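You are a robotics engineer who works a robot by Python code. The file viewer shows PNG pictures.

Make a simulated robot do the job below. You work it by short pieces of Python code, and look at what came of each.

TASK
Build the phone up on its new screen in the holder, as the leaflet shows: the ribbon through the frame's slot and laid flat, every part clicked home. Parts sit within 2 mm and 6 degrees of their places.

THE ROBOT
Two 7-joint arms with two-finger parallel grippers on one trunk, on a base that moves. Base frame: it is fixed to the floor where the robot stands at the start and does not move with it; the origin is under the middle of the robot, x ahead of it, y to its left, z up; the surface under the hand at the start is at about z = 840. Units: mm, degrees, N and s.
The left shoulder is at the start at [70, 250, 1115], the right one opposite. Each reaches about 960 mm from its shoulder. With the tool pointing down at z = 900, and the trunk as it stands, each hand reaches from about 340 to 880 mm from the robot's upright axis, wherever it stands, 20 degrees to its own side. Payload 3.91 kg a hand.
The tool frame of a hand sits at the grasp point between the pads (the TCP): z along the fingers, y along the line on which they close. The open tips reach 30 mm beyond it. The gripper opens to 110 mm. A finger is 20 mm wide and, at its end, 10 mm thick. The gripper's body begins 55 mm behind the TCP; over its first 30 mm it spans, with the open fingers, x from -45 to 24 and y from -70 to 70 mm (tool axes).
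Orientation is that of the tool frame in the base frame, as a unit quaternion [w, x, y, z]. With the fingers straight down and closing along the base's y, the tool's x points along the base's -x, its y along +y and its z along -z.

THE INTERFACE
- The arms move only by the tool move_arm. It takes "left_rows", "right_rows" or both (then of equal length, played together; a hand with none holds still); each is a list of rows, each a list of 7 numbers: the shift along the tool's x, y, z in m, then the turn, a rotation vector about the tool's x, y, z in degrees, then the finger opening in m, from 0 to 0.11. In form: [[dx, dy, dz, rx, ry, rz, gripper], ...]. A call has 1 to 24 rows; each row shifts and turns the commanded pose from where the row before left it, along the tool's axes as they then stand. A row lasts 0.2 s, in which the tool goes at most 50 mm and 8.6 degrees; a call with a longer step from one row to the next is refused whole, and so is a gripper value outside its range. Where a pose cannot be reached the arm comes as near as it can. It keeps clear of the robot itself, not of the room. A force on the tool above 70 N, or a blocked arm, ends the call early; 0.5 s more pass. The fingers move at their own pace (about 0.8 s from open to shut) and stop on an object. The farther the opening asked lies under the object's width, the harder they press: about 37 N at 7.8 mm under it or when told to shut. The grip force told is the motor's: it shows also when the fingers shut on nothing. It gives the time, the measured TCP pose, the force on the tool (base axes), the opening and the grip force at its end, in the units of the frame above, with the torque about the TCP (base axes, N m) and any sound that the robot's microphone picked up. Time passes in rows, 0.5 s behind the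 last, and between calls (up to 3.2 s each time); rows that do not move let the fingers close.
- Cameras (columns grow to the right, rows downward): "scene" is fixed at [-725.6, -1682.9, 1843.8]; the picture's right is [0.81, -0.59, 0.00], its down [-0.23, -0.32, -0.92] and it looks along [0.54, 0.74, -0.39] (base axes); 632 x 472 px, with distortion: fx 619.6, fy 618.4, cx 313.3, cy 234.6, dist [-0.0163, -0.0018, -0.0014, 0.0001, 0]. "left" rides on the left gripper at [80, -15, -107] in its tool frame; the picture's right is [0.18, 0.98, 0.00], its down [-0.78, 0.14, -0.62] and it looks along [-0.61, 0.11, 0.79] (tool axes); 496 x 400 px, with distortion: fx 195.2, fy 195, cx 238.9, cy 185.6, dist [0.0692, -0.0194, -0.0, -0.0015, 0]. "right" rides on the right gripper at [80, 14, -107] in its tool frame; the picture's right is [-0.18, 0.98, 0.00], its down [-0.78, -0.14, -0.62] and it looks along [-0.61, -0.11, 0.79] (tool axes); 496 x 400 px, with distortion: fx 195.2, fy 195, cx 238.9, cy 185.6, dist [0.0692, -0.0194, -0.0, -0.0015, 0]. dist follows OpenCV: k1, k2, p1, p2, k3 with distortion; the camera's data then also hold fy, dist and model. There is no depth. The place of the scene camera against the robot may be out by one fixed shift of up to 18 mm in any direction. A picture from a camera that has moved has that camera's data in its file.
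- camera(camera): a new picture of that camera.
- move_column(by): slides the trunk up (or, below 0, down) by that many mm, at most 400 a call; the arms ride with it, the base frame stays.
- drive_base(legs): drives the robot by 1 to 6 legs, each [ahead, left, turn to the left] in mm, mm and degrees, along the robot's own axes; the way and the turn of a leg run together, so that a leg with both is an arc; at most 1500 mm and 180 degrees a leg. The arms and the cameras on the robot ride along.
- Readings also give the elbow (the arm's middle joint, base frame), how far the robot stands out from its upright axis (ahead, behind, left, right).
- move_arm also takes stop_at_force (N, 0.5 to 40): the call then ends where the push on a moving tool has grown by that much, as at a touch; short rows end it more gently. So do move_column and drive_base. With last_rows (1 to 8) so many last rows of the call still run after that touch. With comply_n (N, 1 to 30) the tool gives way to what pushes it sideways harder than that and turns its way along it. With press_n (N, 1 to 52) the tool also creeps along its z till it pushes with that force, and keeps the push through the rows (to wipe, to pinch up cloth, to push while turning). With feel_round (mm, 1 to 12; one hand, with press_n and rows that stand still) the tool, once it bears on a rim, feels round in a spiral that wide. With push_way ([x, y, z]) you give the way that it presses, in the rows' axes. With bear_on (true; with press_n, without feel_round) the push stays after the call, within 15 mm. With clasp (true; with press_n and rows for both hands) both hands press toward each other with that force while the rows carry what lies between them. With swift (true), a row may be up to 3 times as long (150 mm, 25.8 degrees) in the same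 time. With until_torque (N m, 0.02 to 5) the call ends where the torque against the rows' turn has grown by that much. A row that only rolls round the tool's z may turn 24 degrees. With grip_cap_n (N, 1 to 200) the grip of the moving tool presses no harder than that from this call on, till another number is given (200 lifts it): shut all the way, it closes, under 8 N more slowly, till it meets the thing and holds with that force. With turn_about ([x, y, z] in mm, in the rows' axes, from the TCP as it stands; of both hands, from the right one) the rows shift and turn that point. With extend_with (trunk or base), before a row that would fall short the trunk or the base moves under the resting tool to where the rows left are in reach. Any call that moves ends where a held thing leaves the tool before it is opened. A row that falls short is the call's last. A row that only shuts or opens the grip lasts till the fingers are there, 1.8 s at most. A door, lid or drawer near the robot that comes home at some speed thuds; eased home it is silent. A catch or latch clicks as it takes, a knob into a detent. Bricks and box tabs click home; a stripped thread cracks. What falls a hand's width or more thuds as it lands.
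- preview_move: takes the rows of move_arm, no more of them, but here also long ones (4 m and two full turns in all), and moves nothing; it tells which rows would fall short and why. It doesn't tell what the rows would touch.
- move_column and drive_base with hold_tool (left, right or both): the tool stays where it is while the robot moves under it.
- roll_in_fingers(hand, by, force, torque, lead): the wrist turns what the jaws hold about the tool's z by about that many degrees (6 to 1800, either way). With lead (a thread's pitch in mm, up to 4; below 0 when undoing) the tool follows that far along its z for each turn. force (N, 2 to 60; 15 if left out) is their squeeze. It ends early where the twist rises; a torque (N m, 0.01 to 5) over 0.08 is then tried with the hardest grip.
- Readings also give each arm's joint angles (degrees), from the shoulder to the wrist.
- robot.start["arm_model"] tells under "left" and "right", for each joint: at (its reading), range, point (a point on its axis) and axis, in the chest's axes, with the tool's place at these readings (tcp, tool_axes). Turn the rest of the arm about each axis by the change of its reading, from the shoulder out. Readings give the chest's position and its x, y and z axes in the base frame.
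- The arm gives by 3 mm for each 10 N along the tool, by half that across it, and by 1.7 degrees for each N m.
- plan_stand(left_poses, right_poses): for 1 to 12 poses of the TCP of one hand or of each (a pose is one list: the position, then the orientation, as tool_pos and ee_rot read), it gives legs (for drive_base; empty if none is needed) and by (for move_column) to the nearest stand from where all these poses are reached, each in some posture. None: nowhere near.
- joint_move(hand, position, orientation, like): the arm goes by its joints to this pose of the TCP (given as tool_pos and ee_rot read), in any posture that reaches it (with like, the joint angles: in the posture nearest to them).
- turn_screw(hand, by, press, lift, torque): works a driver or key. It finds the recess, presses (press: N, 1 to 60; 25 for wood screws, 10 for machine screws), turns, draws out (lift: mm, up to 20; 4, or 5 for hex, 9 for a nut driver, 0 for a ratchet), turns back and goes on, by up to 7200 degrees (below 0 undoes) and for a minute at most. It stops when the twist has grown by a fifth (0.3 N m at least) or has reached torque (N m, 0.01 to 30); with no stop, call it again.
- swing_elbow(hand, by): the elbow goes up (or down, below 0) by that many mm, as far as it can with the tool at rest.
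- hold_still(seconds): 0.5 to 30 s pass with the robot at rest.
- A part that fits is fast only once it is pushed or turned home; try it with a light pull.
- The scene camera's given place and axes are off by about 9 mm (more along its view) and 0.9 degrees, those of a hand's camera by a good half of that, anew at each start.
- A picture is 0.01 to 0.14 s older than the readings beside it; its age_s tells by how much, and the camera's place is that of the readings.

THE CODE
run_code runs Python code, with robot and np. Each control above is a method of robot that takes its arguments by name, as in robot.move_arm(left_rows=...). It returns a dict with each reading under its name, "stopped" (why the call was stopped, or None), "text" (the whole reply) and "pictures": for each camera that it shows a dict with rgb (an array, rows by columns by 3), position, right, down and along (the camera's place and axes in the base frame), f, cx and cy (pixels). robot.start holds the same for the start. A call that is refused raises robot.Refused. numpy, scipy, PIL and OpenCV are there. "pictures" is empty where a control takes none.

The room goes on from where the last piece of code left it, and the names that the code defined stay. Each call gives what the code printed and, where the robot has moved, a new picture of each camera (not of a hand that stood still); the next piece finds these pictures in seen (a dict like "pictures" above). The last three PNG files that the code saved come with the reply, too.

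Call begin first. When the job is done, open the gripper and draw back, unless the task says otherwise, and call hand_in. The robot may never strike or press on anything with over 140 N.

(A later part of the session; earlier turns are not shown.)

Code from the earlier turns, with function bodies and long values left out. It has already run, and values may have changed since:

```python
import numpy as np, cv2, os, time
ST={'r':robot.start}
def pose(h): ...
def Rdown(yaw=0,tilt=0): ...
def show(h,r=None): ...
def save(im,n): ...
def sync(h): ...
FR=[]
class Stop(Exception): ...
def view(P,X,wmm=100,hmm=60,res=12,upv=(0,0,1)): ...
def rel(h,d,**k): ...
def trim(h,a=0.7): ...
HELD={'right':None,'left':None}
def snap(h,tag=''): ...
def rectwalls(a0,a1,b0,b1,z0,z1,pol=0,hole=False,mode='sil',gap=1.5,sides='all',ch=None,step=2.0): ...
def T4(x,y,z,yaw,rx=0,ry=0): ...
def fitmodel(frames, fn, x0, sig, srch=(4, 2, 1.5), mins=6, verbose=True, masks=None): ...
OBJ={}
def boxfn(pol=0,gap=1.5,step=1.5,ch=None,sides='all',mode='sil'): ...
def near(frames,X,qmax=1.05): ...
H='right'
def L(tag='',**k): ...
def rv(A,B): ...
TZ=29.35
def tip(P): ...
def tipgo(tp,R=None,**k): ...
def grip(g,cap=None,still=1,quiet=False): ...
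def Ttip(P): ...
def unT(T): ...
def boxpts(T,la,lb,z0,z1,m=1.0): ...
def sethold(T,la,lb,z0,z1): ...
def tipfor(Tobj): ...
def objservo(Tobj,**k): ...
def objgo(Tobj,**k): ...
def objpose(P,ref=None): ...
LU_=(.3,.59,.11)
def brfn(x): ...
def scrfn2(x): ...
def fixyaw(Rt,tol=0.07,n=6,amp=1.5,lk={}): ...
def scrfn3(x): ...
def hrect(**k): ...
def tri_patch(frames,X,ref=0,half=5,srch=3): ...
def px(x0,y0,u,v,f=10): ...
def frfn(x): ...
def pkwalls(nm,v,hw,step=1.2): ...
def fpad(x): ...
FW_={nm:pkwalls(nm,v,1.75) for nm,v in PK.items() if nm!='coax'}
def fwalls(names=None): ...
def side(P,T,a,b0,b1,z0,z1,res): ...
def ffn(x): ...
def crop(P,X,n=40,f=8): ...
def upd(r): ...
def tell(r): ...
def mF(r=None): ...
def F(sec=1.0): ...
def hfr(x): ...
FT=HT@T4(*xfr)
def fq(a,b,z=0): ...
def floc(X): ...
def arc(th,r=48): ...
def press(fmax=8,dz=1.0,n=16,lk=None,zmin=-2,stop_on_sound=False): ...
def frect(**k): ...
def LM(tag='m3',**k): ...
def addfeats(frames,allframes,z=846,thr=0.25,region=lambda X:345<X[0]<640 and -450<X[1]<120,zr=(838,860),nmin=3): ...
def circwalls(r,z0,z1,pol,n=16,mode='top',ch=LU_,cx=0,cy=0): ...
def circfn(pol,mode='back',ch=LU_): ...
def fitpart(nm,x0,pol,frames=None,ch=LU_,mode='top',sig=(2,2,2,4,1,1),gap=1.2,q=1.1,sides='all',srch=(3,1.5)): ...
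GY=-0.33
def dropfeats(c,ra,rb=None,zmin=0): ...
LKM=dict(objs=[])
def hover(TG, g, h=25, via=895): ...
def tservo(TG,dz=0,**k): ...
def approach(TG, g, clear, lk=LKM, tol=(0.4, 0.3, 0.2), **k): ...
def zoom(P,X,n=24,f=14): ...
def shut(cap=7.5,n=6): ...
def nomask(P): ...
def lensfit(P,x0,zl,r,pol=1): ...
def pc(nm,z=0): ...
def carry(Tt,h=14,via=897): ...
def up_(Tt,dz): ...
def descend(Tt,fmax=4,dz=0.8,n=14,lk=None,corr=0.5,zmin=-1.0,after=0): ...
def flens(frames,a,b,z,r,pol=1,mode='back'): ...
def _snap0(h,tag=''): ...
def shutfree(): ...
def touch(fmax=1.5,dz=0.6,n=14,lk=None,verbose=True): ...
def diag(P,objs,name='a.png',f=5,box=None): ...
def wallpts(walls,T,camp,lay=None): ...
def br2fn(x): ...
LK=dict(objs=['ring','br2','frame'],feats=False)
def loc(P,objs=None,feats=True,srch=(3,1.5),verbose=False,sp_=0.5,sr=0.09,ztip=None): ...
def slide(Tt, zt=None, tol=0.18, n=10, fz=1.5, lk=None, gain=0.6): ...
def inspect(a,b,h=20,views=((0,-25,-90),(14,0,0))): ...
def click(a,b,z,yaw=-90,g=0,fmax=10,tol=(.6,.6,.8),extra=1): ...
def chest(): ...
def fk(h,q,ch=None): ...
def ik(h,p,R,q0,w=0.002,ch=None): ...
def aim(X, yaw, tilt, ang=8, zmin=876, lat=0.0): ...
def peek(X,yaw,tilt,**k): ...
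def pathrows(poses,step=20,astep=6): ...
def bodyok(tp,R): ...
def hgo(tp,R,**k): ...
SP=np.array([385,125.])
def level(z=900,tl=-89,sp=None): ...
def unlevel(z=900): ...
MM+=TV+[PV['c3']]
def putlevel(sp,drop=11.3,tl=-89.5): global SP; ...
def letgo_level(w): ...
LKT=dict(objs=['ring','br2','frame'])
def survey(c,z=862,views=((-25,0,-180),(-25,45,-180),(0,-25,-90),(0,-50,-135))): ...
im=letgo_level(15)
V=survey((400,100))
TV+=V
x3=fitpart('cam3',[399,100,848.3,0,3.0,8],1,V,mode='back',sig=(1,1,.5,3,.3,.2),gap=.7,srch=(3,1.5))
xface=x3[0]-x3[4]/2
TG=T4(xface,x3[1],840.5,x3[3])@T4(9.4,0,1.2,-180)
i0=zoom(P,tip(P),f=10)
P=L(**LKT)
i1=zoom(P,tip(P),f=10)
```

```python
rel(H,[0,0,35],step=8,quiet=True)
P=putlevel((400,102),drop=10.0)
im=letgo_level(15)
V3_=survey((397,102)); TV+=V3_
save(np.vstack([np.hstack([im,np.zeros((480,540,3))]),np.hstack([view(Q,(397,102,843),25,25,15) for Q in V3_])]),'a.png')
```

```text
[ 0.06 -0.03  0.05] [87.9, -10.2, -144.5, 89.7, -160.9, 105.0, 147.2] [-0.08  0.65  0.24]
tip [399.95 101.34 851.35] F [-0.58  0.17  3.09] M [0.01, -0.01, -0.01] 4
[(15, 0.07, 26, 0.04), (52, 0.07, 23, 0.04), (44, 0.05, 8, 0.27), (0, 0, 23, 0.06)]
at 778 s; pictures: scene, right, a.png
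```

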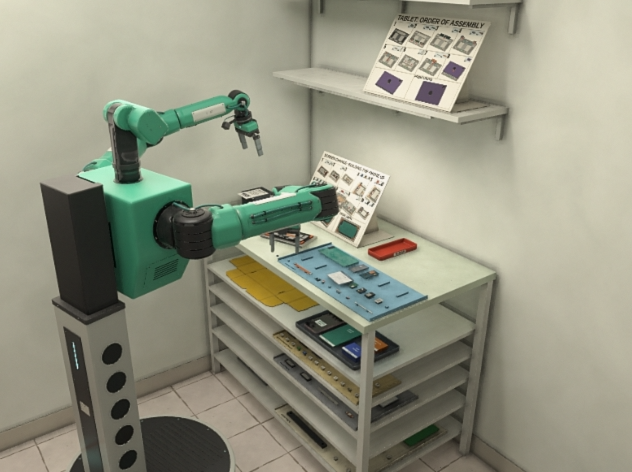

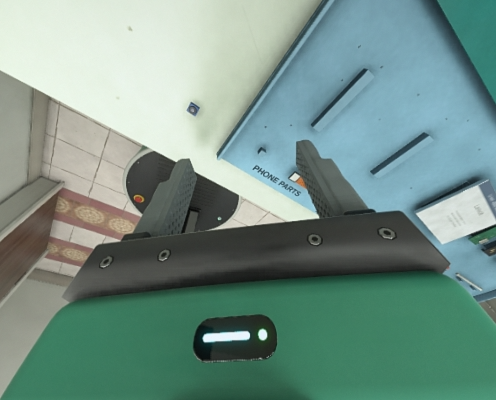

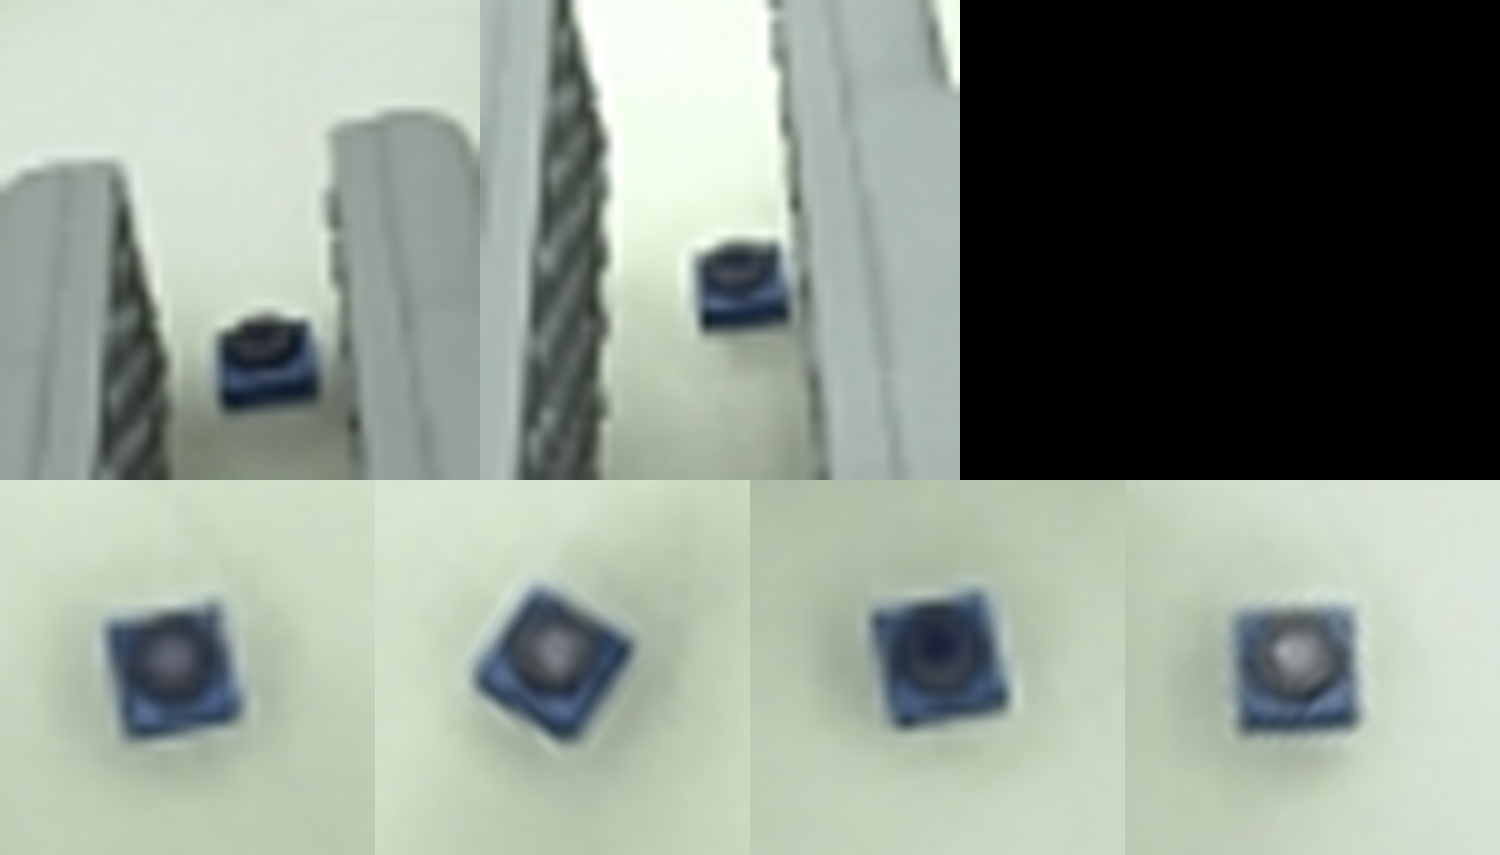

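```python
xe=fitpart('ear',[401.98,-151.57,847.9,.4,15,9],1,mode='back',sig=(1,1,1,3,.2,.2),srch=(2,1.5))
TP=T4(xe[0],xe[1],844.45,xe[3]); TG=TP@T4(0,-4.5+9.2,1.0,-90)
P=approach(TG,21,6.5,tol=(.3,.4,.25)); i0=zoom(P,tip(P),f=10)
shut(10); rel(H,[0,0,12],low=True,step=2,quiet=True); P=LM(); i1=zoom(P,tip(P),f=10); print(ST['r']['right_gripper_width'])
dropfeats((402,-151.6),11,8,zmin=845.5)
assert 12.5<ST['r']['right_gripper_width']<15.5
rel(H,[0,0,35],step=8,quiet=True)
P=putlevel((400,150),drop=10.3)
im=letgo_level(22)
V=survey((398,150)); TV+=V
save(np.vstack([np.hstack([im,i1,np.zeros((480,60,3))]),np.hstack([view(Q,(398,150,845),25,25,15) for Q in V])]),'a.png')
```

```text
ear fit [ 401.98 -151.57  847.85    0.4    14.94    9.  ] sd [0.03 0.03 0.08 0.33 0.07 0.08] n 260 med 0.09
  servo n 11 err [-0.27 -0.29  0.49  0.25  0.07  0.17] (0, 0, 16, 0.11) F [0.5, 0.3, 0.1]
shut w 14.4 gf 7.9 F [0.16 0.01 0.02]
14.4
[ 0.09  0.09 -0.27] [84.9, -14.1, -142.0, 81.2, -160.7, 102.7, 142.8] [-0.08  0.32 -0.24]
tip [401.05 149.53 850.33] F [ 0.26 -0.42  2.6 ] M [0.0, 0.04, 0.01] 5
[(63, 0.11, 22, 0.03), (66, 0.13, 6, 0.06), (203, 0.07, 4, 0.36), (0, 0, 9, 0.14)]
at 835 s; pictures: scene, right, a.png
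```

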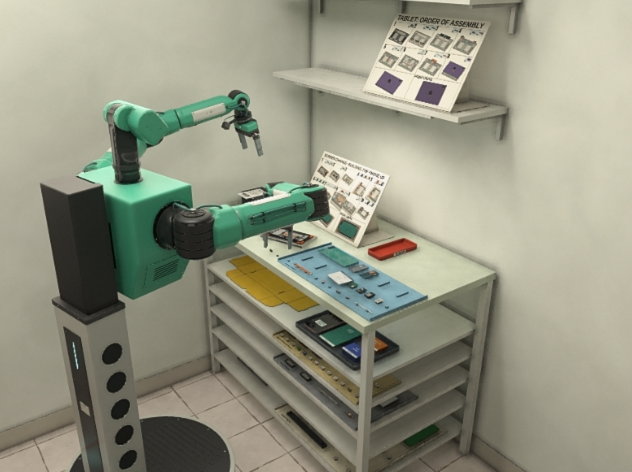

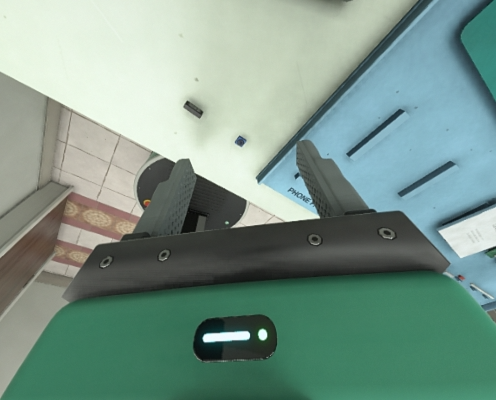

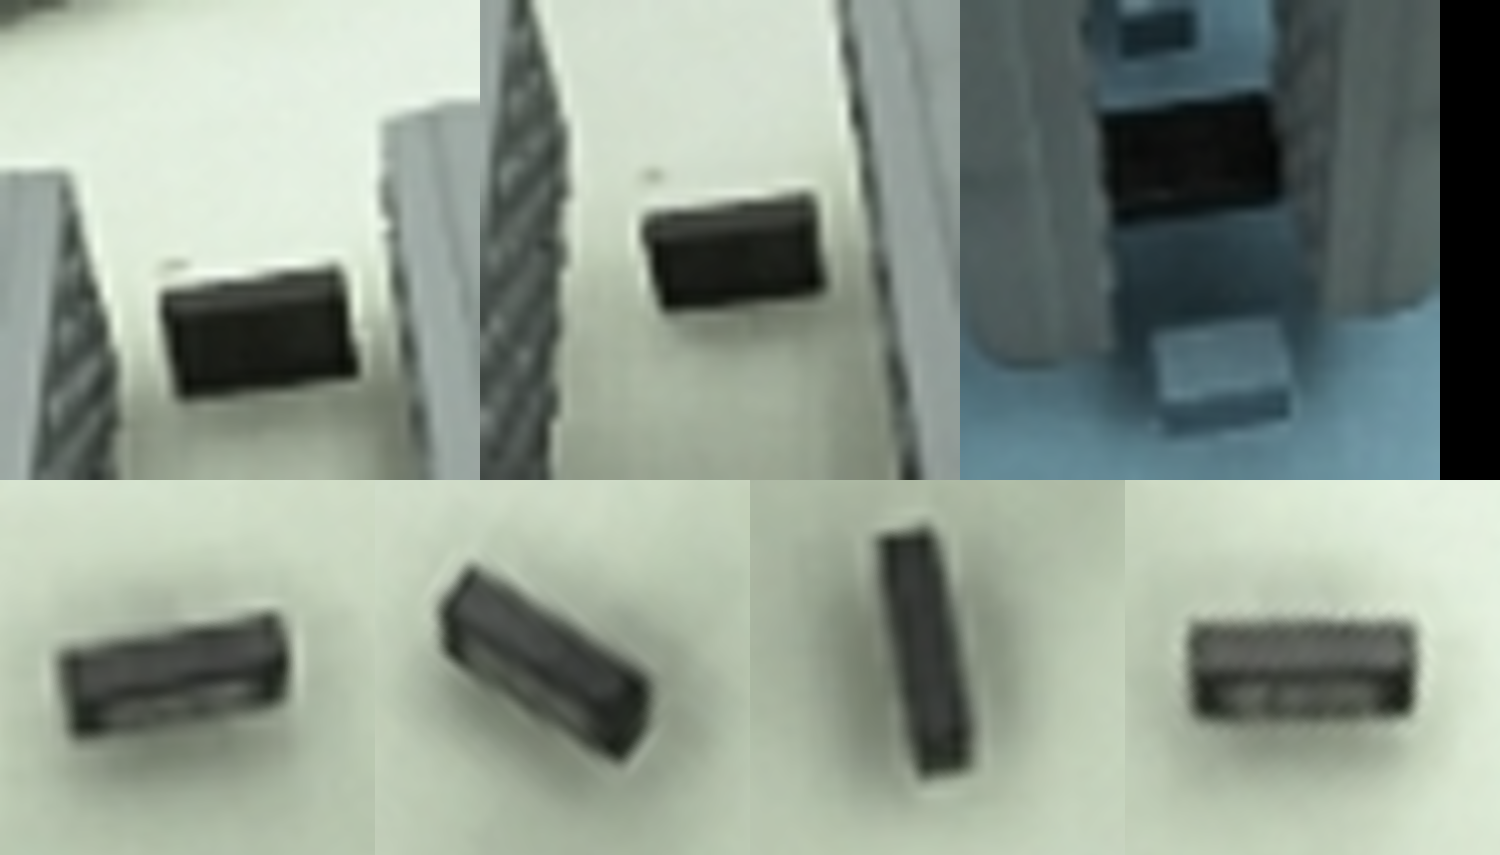

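```python
addfeats(V3_+V[:2],TV,z=840.5,thr=0.15,region=lambda X:345<X[0]<500 and 70<X[1]<300 and not(385<X[0]<412 and (88<X[1]<114 or 135<X[1]<163)),zr=(839.5,841.5))
xe=fitmodel(V,boxfn(1,.7,1,LU_),[398,150,840.4,0,3.6,15,9],[1,1,.2,3,.3,.2,.2],srch=(3,1.5))
xface=xe[0]-xe[4]/2
TG=T4(xface,xe[1],840.5,xe[3])@T4(9.3,0,1.4,-180)
P=approach(TG,21,8.5,lk=LKT,tol=(.25,.4,.45))
shut(10); rel(H,[0,0,12],low=True,step=2,quiet=True); P=L(**LKT); i1=zoom(P,tip(P),f=10); print(ST['r']['right_gripper_width'])
assert 12.5<ST['r']['right_gripper_width']<15.5
rel(H,[0,0,35],step=8,quiet=True)
P=putlevel((400,150),drop=10.2)
im=letgo_level(22)
VE=survey((397,150)); TV+=VE
save(np.vstack([np.hstack([im,i1,np.zeros((480,60,3))]),np.hstack([view(Q,(397,150,843),25,25,15) for Q in VE])]),'a.png')
```

```text
added 2 total 188
fit [398.52 149.13 840.53  -1.57   3.68  14.77   8.95] sd [0.05 0.08 0.16 0.49 0.08 0.13 0.17] n 136 med 0.17
  servo n 5 err [ 0.13 -0.17 -0.08 -0.04 -0.19  0.11] (143, 0.13, 18, 0.04) F [1.4, 0.6, 0.1]
shut w 14.3 gf 6.6 F [0.02 0.36 0.21]
14.3
[-0.07  0.11 -0.39] [85.9, -14.6, -142.4, 81.8, -159.6, 103.0, 143.4] [ 0.08 -0.   -0.24]
tip [399.75 150.48 851.3 ] F [-0.43 -0.37  3.65] M [-0.08, 0.04, -0.02] 4
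[(62, 0.08, 24, 0.04), (66, 0.14, 8, 0.05), (201, 0.07, 6, 0.19), (0, 0, 8, 0.1)]
at 882 s; pictures: scene, a.png
```

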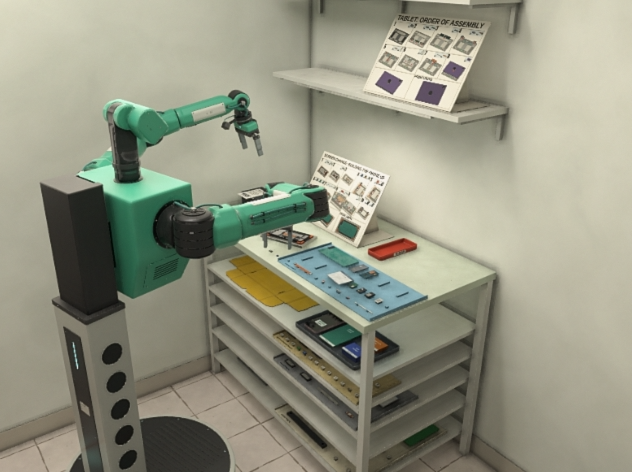

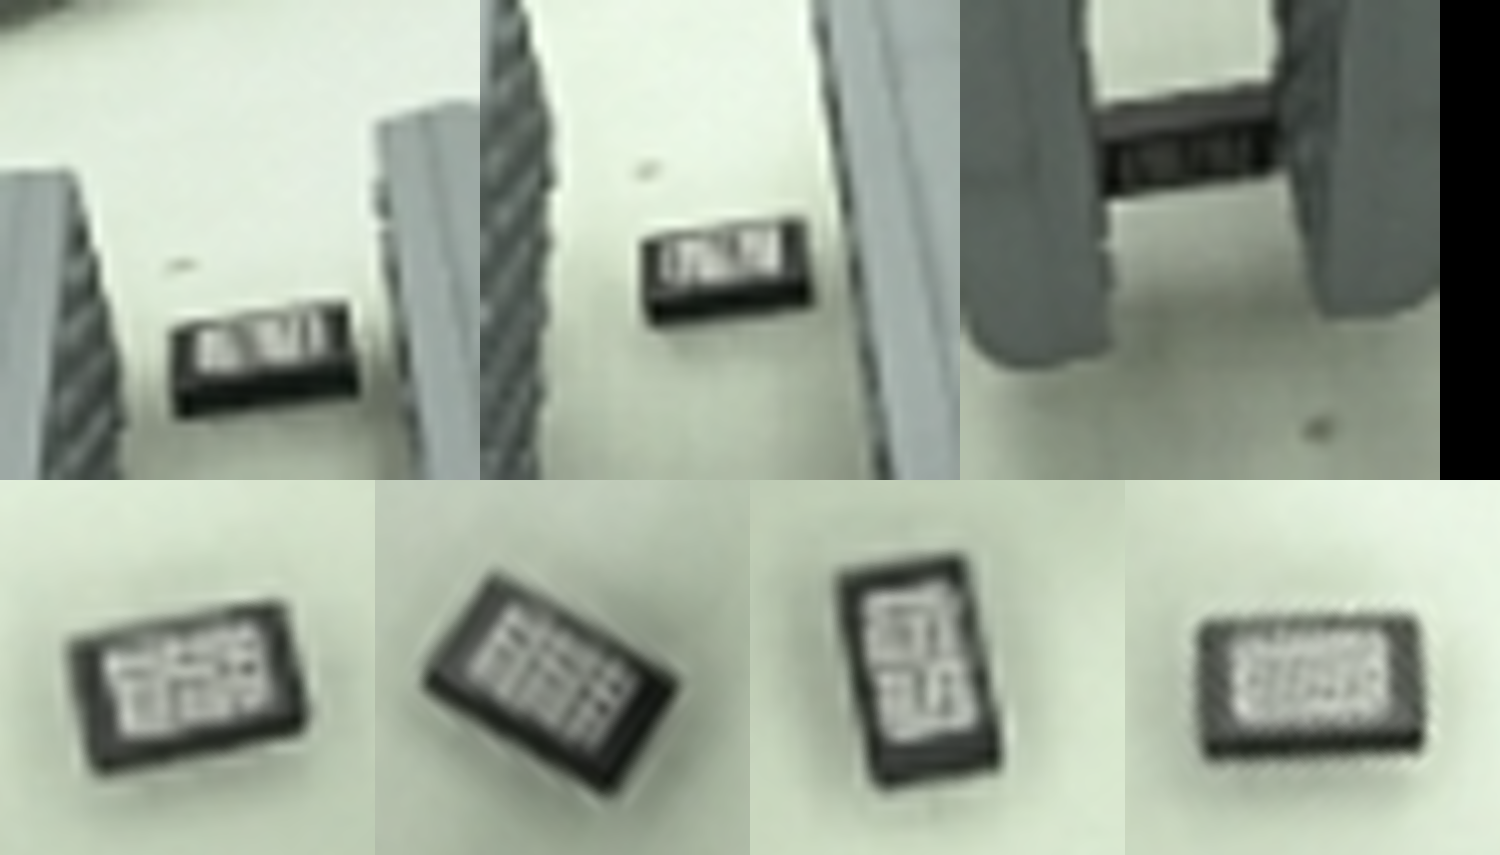

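```python
def drive(d):
    r=upd(robot.drive_base(legs=[[d,0,0]])); print(r['robot x, y, heading'],r['left_elbow'],r['left_tool_pos'],r['stopped']); sync('left'); sync(H); show(H)
rel(H,[0,0,70],quiet=True); tipgo((300,30,960),Rdown(-60),quiet=True,step=30,astep=6)
drive(200)
V=[]
for tp,yaw in [((420,100,876),0),((420,150,876),0),((397,75,876),-90),((397,125,876),-90)]:
    tipgo(tp,Rdown(yaw),quiet=True,still=2,step=30,astep=6); trim(H,.5); V.append(L('tab',**LKT)); print(V[-1]['q'],V[-1]['p']-V[-1]['pm'])
TV+=V
x3=fitmodel(V3_+VE+V,boxfn(1,.8,1,LU_),[397,101.5,840.5,0,8,8,3],[1,1,.2,3,.2,.2,.5],srch=(3,1.5))
xe=fitmodel(VE+V,boxfn(1,.8,1,LU_),[397,150,840.5,0,9,15,3.6],[1,1,.2,3,.2,.2,.5],srch=(3,1.5))
```

```text
[-36.0, -0.9, 14.1] [268.7, 501.9, 1289.7] [683.5, 469.4, 1181.7] None
right p [494.7  77.4 990.2] ypr [-60.26   0.06   0.1 ] F [-0.3, 0.9, 0.8] w 80.4 gf 0.1 stop None
(178, 0.09, 25, 0.05) [-0.25 -0.21  0.19]
(132, 0.07, 22, 0.06) [-0.03 -0.39 -0.06]
(45, 0.15, 11, 0.28) [-0.27 -0.35 -0.14]
(202, 0.08, 6, 0.15) [-0.81 -0.36 -0.4 ]
fit [396.73 101.05 840.41   0.04   7.91   7.83   2.27] sd [0.03 0.04 0.12 0.54 0.07 0.07 0.19] n 336 med 0.08
fit [398.14 149.82 840.83  -0.17   8.99  14.85   2.94] sd [0.02 0.03 0.12 0.29 0.06 0.06 0.2 ] n 352 med 0.09
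at 897 s; pictures: scene, right, left
```

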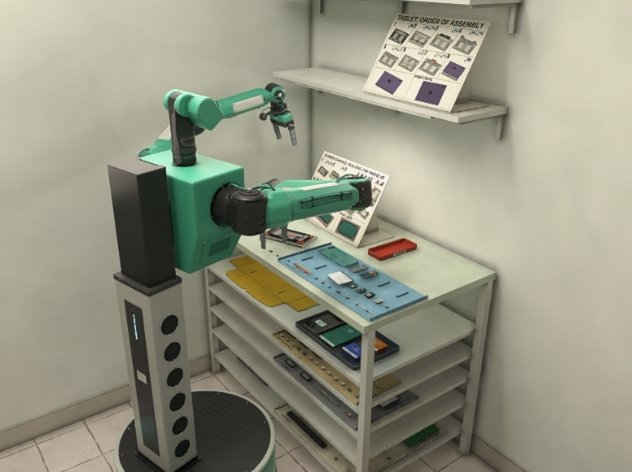

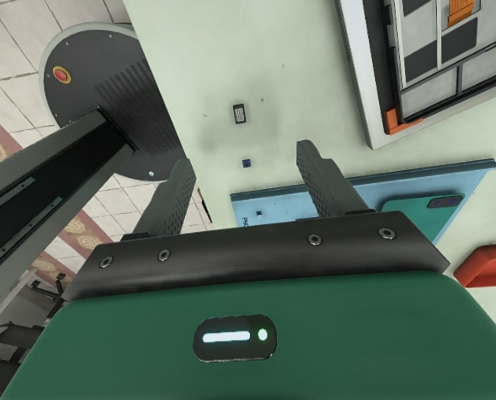

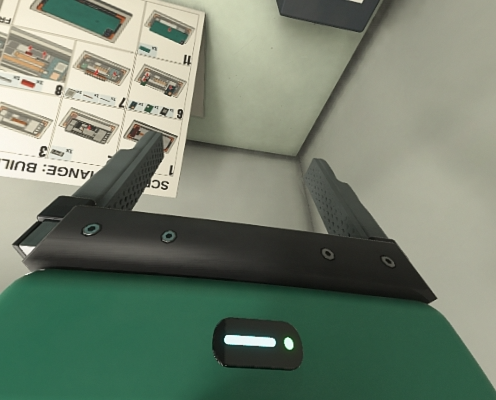

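```python
def edgex(P,x0,lx,ly,h,pol,z=None,ch=LU_,mode='sil',verbose=True):
    # place of a held block along the pads, from its near and far outline
    def fn(x): return rectwalls(-x[1]/2,x[1]/2,-ly/2,ly/2,0,h,pol=pol,gap=1.5,step=.8,ch=ch,sides=('a0','a1'),mode=mode),T4(x[0],x0[1],x0[2] if z is None else z,0)
    return fitmodel([nomask(P)],fn,[x0[0],lx],[1,.5],srch=(2,1.5),mins=3,verbose=verbose)
def pickup(TP,TG,g,clear,lx,ly,h,pol,lk=LKM,cap=7.5,tol=(.4,.3,.2),ch=LU_,mode='sil',wmin=None):
    P=approach(TG,g,clear,lk=lk,tol=tol)
    x0=unT(np.linalg.inv(Ttip(P))@TP); print('before',x0); e0=edgex(P,x0,lx,ly,h,pol,ch=ch,mode=mode); i0=zoom(P,tip(P),f=10)
    shut(cap); w=ST['r'][H+'_gripper_width']
    if w<(ly-2.5 if wmin is None else wmin): raise Stop('missed')
    P=L(**lk); x1=unT(np.linalg.inv(Ttip(P))@TP); print('shut',x1)
    rel(H,[0,0,1.5],low=True,step=.8,quiet=True); P=touch(1.5,lk=lk); x2=unT(np.linalg.inv(Ttip(P))@TP); print('touch',x2)
    rel(H,[0,0,10],low=True,step=2,quiet=True); P=L(**lk); x2[1]=GY; e1=edgex(P,x2,lx,ly,h,pol,ch=ch,mode=mode)
    x2[0]=e1[0]-(e0[0]-x0[0]); print('in hand',x2,'w',ST['r'][H+'_gripper_width'])
    save(np.hstack([i0,zoom(P,tip(P),f=10)]),'a.png'); return x2
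TP=T4(x3[0],x3[1],840.5,90+x3[3]); TG=TP@T4(0,-3,1.6,-90)
xi=pickup(TP,TG,14,3.0,8,8,2.6,1,lk=LKT)
```

```text
servo n 11 err [ 0.33  0.06  0.09 -0.11 -0.06  0.08] (131, 0.17, 25, 0.04) F [-0.2, 0.1, 0.1]
before [-2.66 -0.27 -1.52 90.08 -0.06  0.11]
fit [-2.76  7.85] sd [0.1  0.18] n 14 med 0.04
shut w 6.8 gf 28.6 F [0.15 0.13 0.03]
shut [-2.39 -0.81 -1.41 90.1  -0.14 -0.03]
touch tip [399.4  100.84 841.54] F [-0.66  0.03  2.59] steps 5 [0.03 0.05 0.05]
touch [-2.67  0.21 -1.05 90.11 -0.16 -0.03]
fit [-3.04  7.84] sd [0.1  0.18] n 14 med 0.03
in hand [-2.95 -0.33 -1.05 90.11 -0.16 -0.03] w 6.8
at 920 s; pictures: scene, right, a.png
```

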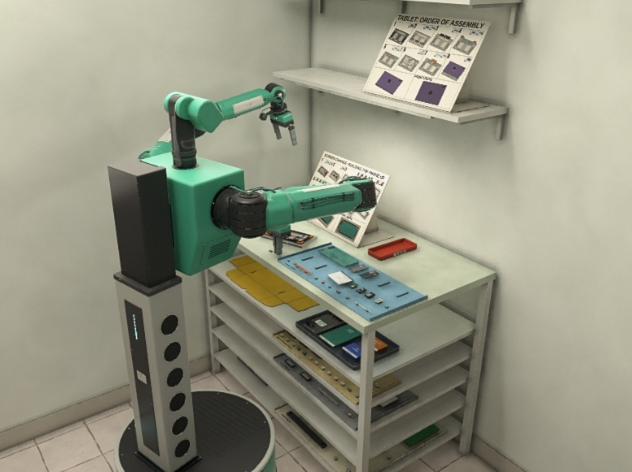

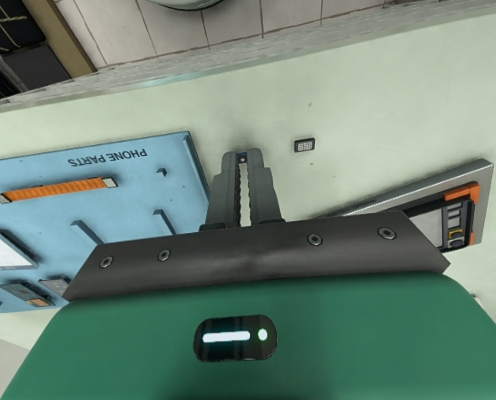

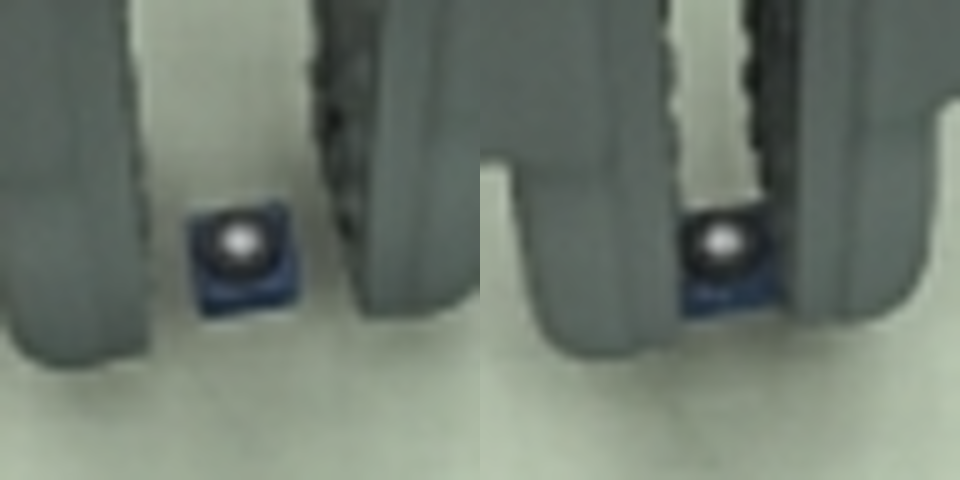

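```python
sethold(T4(-2.75,GY,-1.4,90),8,8,0,4.2)
Tt=pc('cam3'); carry(Tt,11)
P=objservo(up_(Tt,8),tol=(.4,.4,.7),lk=LK,gain=.6)
rel(H,[0,0,-3.5],low=True,step=1,quiet=True,stop_at_force=3)
P=objservo(up_(Tt,3.1),tol=(.22,.22,.5),lk=LK,gain=.5); print(P['sd'])
i0=zoom(P,tip(P),f=10)
P,o,f=descend(Tt,fmax=2.5)
save(np.hstack([i0,zoom(P,tip(P),f=10)]),'a.png')
```

```text
servo n 7 err [ 0.2   0.31  0.08  0.06 -0.1  -0.05] (112, 0.12, 0, 0) F [0.2, 0.0, -0.4]
  servo n 8 err [ 0.15  0.   -0.12  0.06 -0.1  -0.02] (107, 0.15, 0, 0) F [-0.5, 0.1, -0.5]
[0.15 0.13 0.31]
   [-0.45 -0.64  2.23  0.05  0.13  0.07] F [-0.06  0.15 -0.24]
   [ 0.31 -0.31  1.76  0.05  0.09  0.03] F [ 0.05  0.47 -0.04]
   [0.02 0.01 0.81 0.04 0.11 0.1 ] F [ 0.5  -0.63  1.15]
   [0.27 0.11 0.76 0.03 0.1  0.1 ] F [-0.54 -1.1   2.73]
at 938 s; pictures: scene, right, a.png
```

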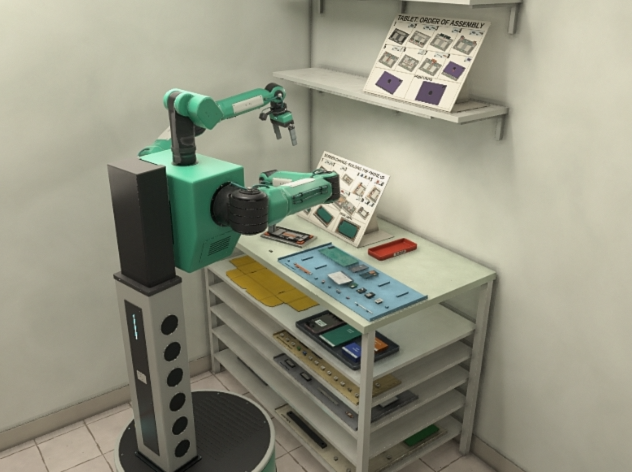

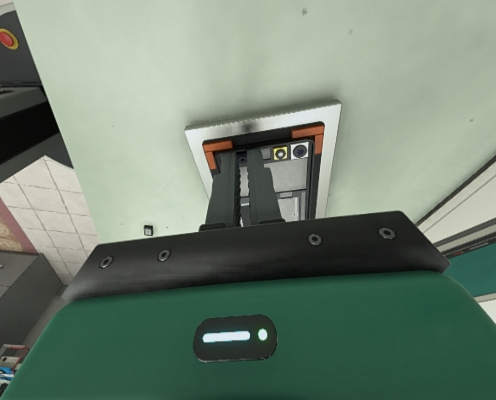

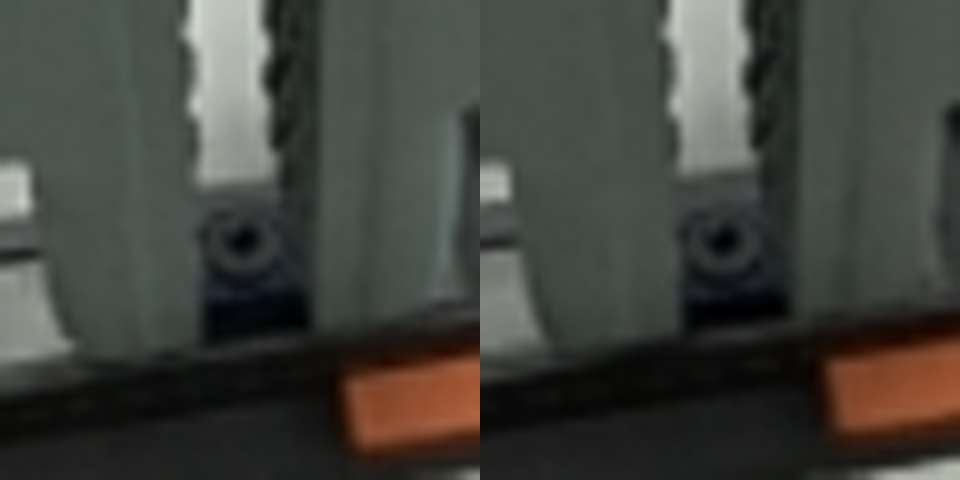

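```python
def release(g,up=15):
    if mF()[2]>1.5: rel(H,[0,0,min(1.5,(mF()[2]-1)*.3)],low=True,quiet=True,still=2)
    grip(g,still=4); HELD[H]=None; rel(H,[0,0,up],low=True,step=2,quiet=True)
release(11)
V=inspect(-16,72.5)
fitmodel(V,lambda x:(circwalls(x[3],0,0,1,mode='back',ch=(0,0,1)),FT@T4(x[0],x[1],x[2],0)),[-16,72.5,4,3],[2,2,2,.2],srch=(2,1.5),mins=3)
save(np.hstack([view(Q,Tt[:3,3]+[0,0,3],30,25,20) for Q in V]),'a.png')
del FW_['cam3']; OBJ['frame']=(fwalls(),FT)
```

```text
grip w 10.9 gf 0.0 F [0.9, -0.7, 0.1]
fit [-15.98  72.35   4.4    3.03] sd [0.1  0.11 0.47 0.12] n 29 med 0.04
at 946 s; pictures: scene, right, a.png
```

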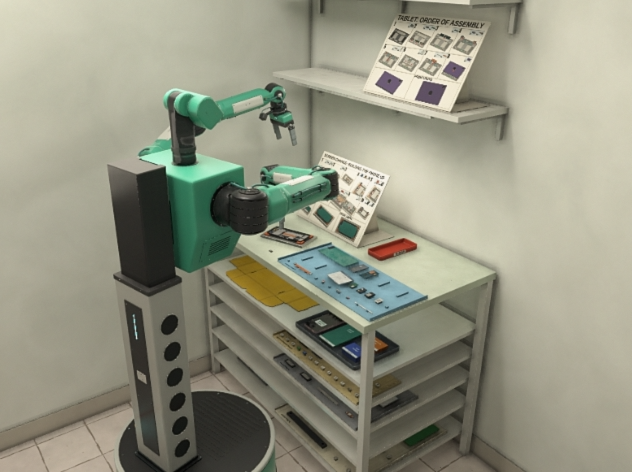

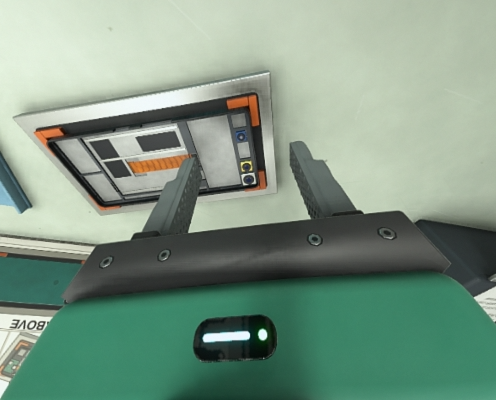

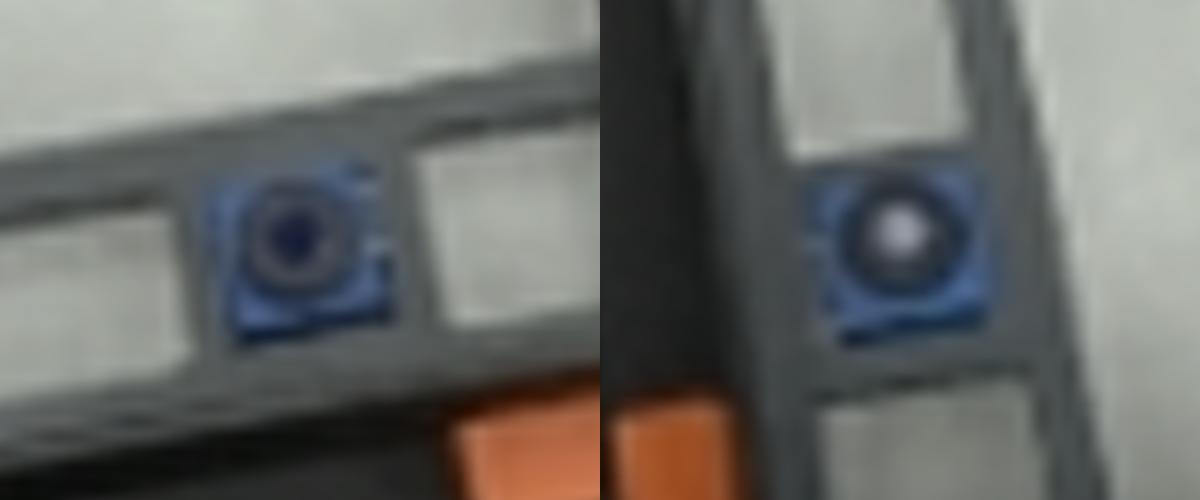

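```python
ok=click(-16,68.3,4.2); assert ok
def addlens(nm,a,b,z,r): FW_[nm]=circwalls(r,z,z,1,mode='back',cx=a,cy=b); OBJ['frame']=(fwalls(),FT)
TP=T4(xe[0],xe[1],840.4,-90+xe[3]); TG=TP@T4(0,-3,2.45,-90)
P=approach(TG,21,2.0,lk=LKT,tol=(.4,.3,.15))
x0=unT(np.linalg.inv(Ttip(P))@TP); print('before',x0); e0=edgex(P,x0,9,15,3.4,1); i0=zoom(P,tip(P),f=10)
shut(7.5); P=L(**LKT); x1=unT(np.linalg.inv(Ttip(P))@TP); print('shut',x1)
rel(H,[0,0,8],low=True,step=2,quiet=True); P=L(**LKT); e1=edgex(P,x0,9,15,3.4,1); print(ST['r']['right_gripper_width'])
save(np.hstack([i0,zoom(P,tip(P),f=10)]),'a.png')
```

```text
[-16.03  67.99   6.66] F [ 0.35 -0.1  -0.21]
   [-15.88  68.36   5.5 ] F [-0.05  0.18  0.07]
   [-16.43  68.24   4.83] F [ 0.09 -0.26  0.15]
   >> heard: snap
   [-16.45  68.41   4.87] F [0.46 0.15 2.54]
clicked
  servo n 11 err [-0.47 -0.05  0.5  -0.09 -0.02 -0.21] (83, 0.14, 17, 0.04) F [-0.3, -0.6, -0.1]
before [-3.47 -0.37 -1.96 89.79 -0.02  0.09]
fit [-3.44  8.82] sd [0.06 0.13] n 32 med 0.07
shut w 14.6 gf 9.0 F [0.28 0.31 0.25]
shut [-3.07 -0.17 -2.32 89.79  0.09  0.24]
fit [-3.36  8.71] sd [0.06 0.12] n 32 med 0.06
14.6
at 978 s; pictures: scene, right, a.png
```

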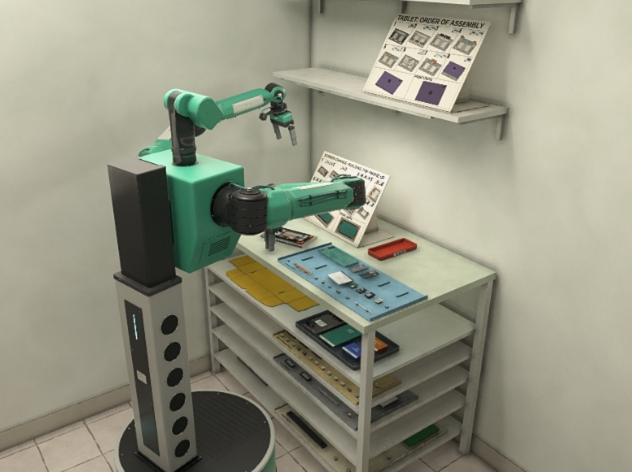

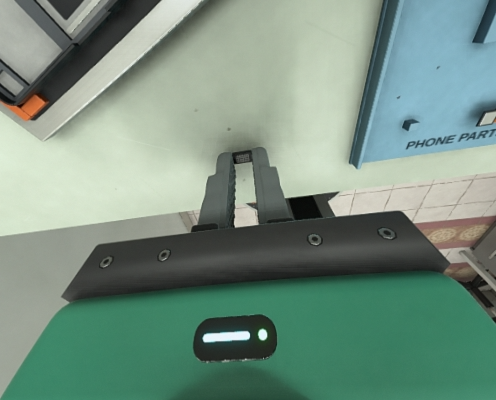

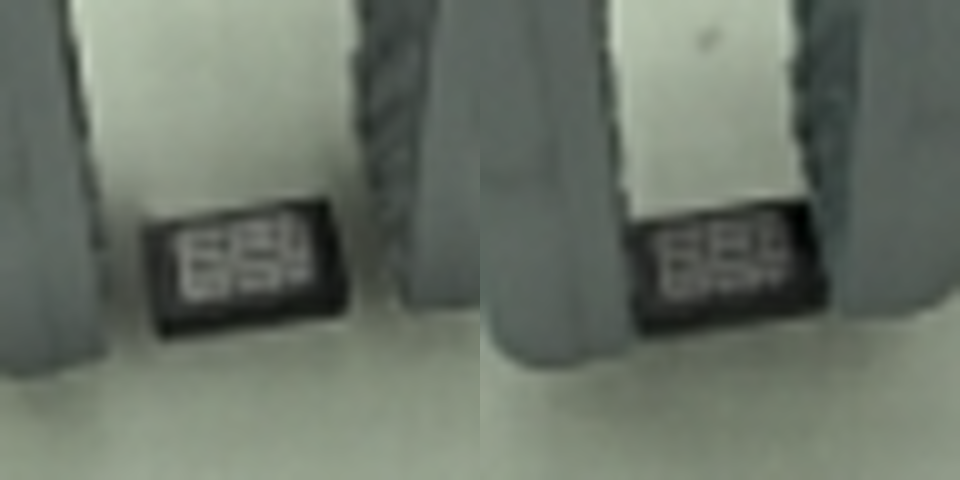

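```python
sethold(T4(-3.3,GY,-2.1,90),15,9,0,3.6)
Tt=pc('ear'); carry(Tt,11)
P=objservo(up_(Tt,8),tol=(.4,.4,.7),lk=LK,gain=.6)
rel(H,[0,0,-3],low=True,step=1,quiet=True,stop_at_force=3)
P=objservo(up_(Tt,4.4),tol=(.3,.3,.6),lk=LK,gain=.5); print(P['sd'])
P=touch(1.0,lk=LK); print(floc(tip(P)))
P,o=slide(Tt,FT[2,3]+4.85,fz=1.2,n=14)
save(zoom(P,tip(P)),'a.png')
```

```text
servo n 3 err [ 0.36 -0.13  0.37 -0.17 -0.2  -0.14] (92, 0.11, 0, 0) F [0.1, 0.5, 0.1]
  servo n 4 err [-0.13  0.17  0.17 -0.19 -0.22 -0.15] (91, 0.12, 0, 0) F [0.7, 0.9, -0.8]
[0.09 0.13 0.27]
touch tip [494.75 276.88 860.88] F [ 0.13 -0.57  2.1 ] steps 4 [0.09 0.13 0.26]
[-1.64 69.16  5.28]
   [ 0.12 -0.2   2.79  0.13  0.25 -0.17] F [-0.09 -0.58  2.1 ]
   [ 0.12 -0.2   2.79  0.13  0.25 -0.17] F [-0.06 -0.39  1.74]
   [-0.3  -0.43  2.78  0.16  0.27 -0.16] F [0.44 0.16 0.98]
   [ 0.   -0.32  2.8   0.13  0.25 -0.15] F [-0.34 -0.27  0.51]
   [-0.01 -0.18  2.8   0.14  0.25 -0.15] F [-0.2  -0.49  0.9 ]
at 1000 s; pictures: scene, right, a.png
```

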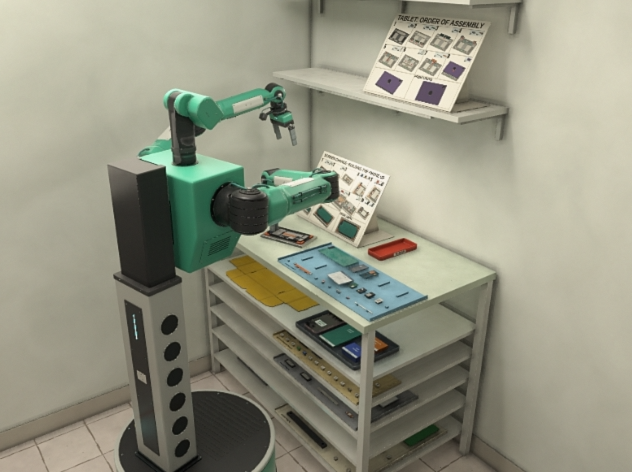

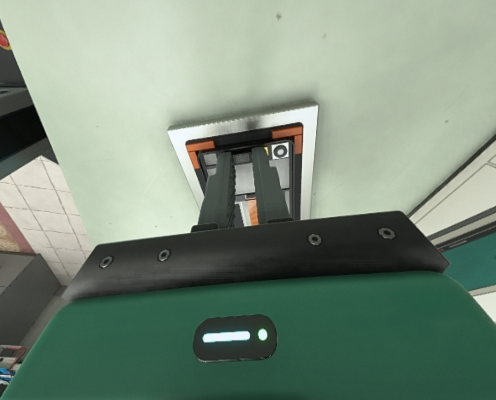

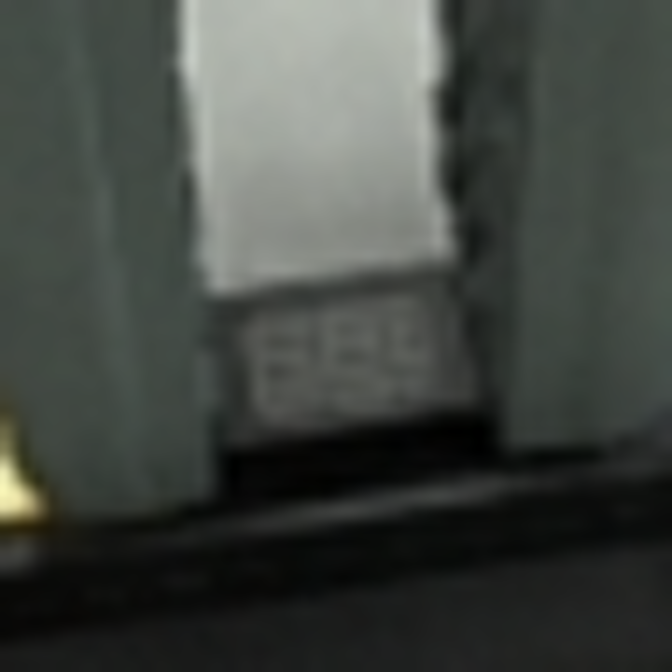

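```python
release(18)
V=inspect(-2,72.5)
fitmodel(V,frect(pol=-1,gap=1,ch=LU_),[-2.1,72.5,3.7,0,10.3,6.6],[1,1,2,3,.5,.5],srch=(2,1.5))
save(np.hstack([view(Q,Tt[:3,3]+[0,0,3],30,25,20) for Q in V]),'a.png')
del FW_['ear']; OBJ['frame']=(fwalls(),FT)
```

```text
grip w 18.4 gf 0.1 F [-0.2, 0.3, 0.0]
fit [-1.8  72.52  4.29 -0.69 10.39  6.57] sd [0.09 0.08 0.26 1.15 0.15 0.13] n 56 med 0.14
at 1007 s; pictures: scene, right, a.png
```

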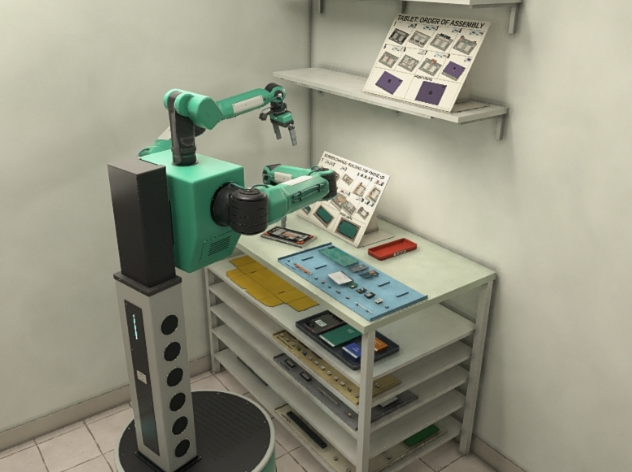

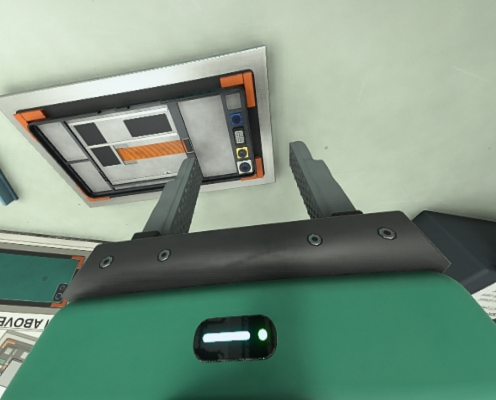

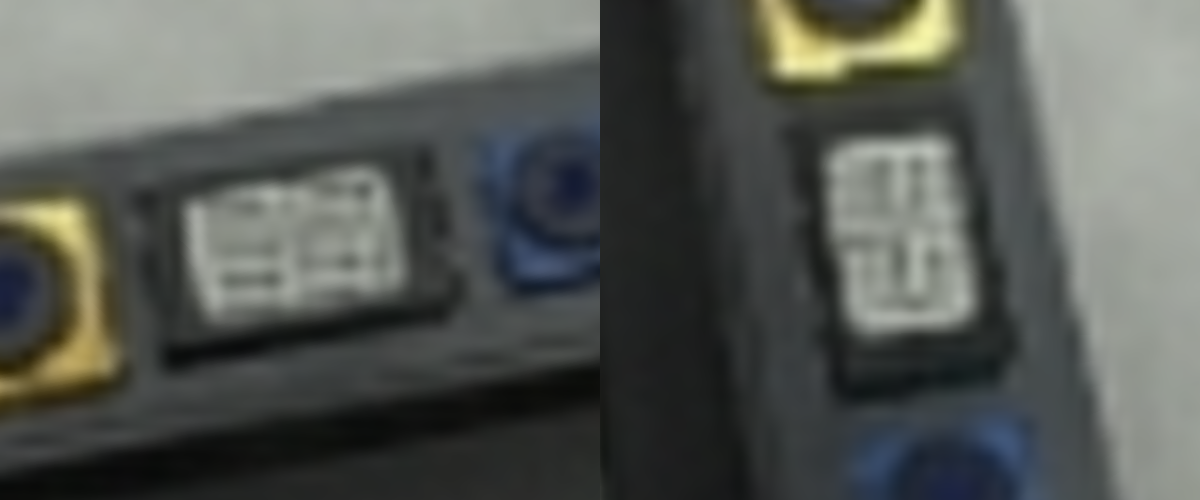

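```python
grip(44,still=3)
ok=click(-2.1-26.5,68.5,3.8,g=44)
xm=fitmodel(near(MM+[P for P in FR[-200:] if P['tag']=='servo' and 'sd' in P and abs(P['p'][1]+147)<10][:2],(402,-179,855)),circfn(1,'top'),[402,-179.17,855,3.27],[2,2,2,1],srch=(2,1.5))
```

```text
grip w 45.2 gf 0.0 F [0.4, 0.8, -0.8]
   [-28.4   68.58   6.89] F [ 0.36 -0.19  0.06]
   [-28.04  68.85   5.97] F [-0.08 -0.3  -0.08]
   [-28.04  68.84   5.95] F [-0.17 -0.   -0.39]
   [-28.54  68.61   5.  ] F [-0.29  0.06 -0.18]
   >> heard: snap
   [-28.55  68.57   4.18] F [0.12 0.51 2.78]
clicked
fit [ 402.01 -179.18  854.96    3.27] sd [0.02 0.02 0.05 0.02] n 369 med 0.12
at 1024 s; pictures: scene, right
```

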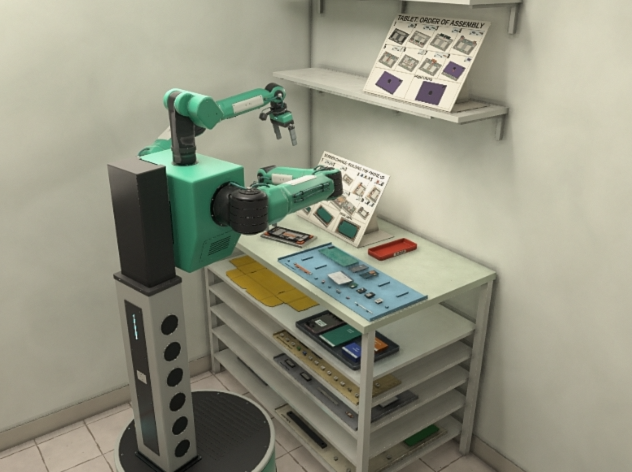

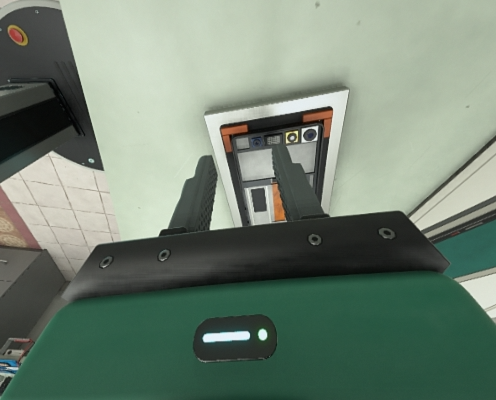

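```python
TP=T4(402.01,-179.18,851.0,0); TG=TP@T4(0,0,2.75,-90)
P=approach(TG,16,2.0,tol=(.5,.25,.2))
x0=unT(np.linalg.inv(Ttip(P))@TP); print('before',x0); e0=lensfit(P,x0,3.96,3.27); i0=zoom(P,tip(P),f=10)
shut(7.5); P=LM(); x1=unT(np.linalg.inv(Ttip(P))@TP); print('shut',x1)
rel(H,[0,0,6],low=True,step=1.5,quiet=True); P=LM(); e1=lensfit(P,x0,3.96,3.27); print(ST['r']['right_gripper_width'])
save(np.hstack([i0,zoom(P,tip(P),f=10)]),'a.png')
```

```text
servo n 3 err [ 0.43  0.11  0.2  -0.03 -0.01 -0.22] (0, 0, 23, 0.08) F [0.2, -0.3, 0.6]
before [ 0.43 -0.22 -2.55 89.78 -0.01  0.03]
fit [ 0.38 -0.28  1.41  3.27] sd [0.11 0.09 0.   0.07] n 32 med 0.1
shut w 8.9 gf 19.4 F [-0.17 -0.02  0.06]
shut [-0.13 -0.43 -3.11 90.19 -0.05 -0.08]
fit [ 2.01 -0.66  1.41  3.78] sd [0.1  0.12 0.   0.07] n 27 med 0.09
8.9
at 1035 s; pictures: scene, right, a.png
```

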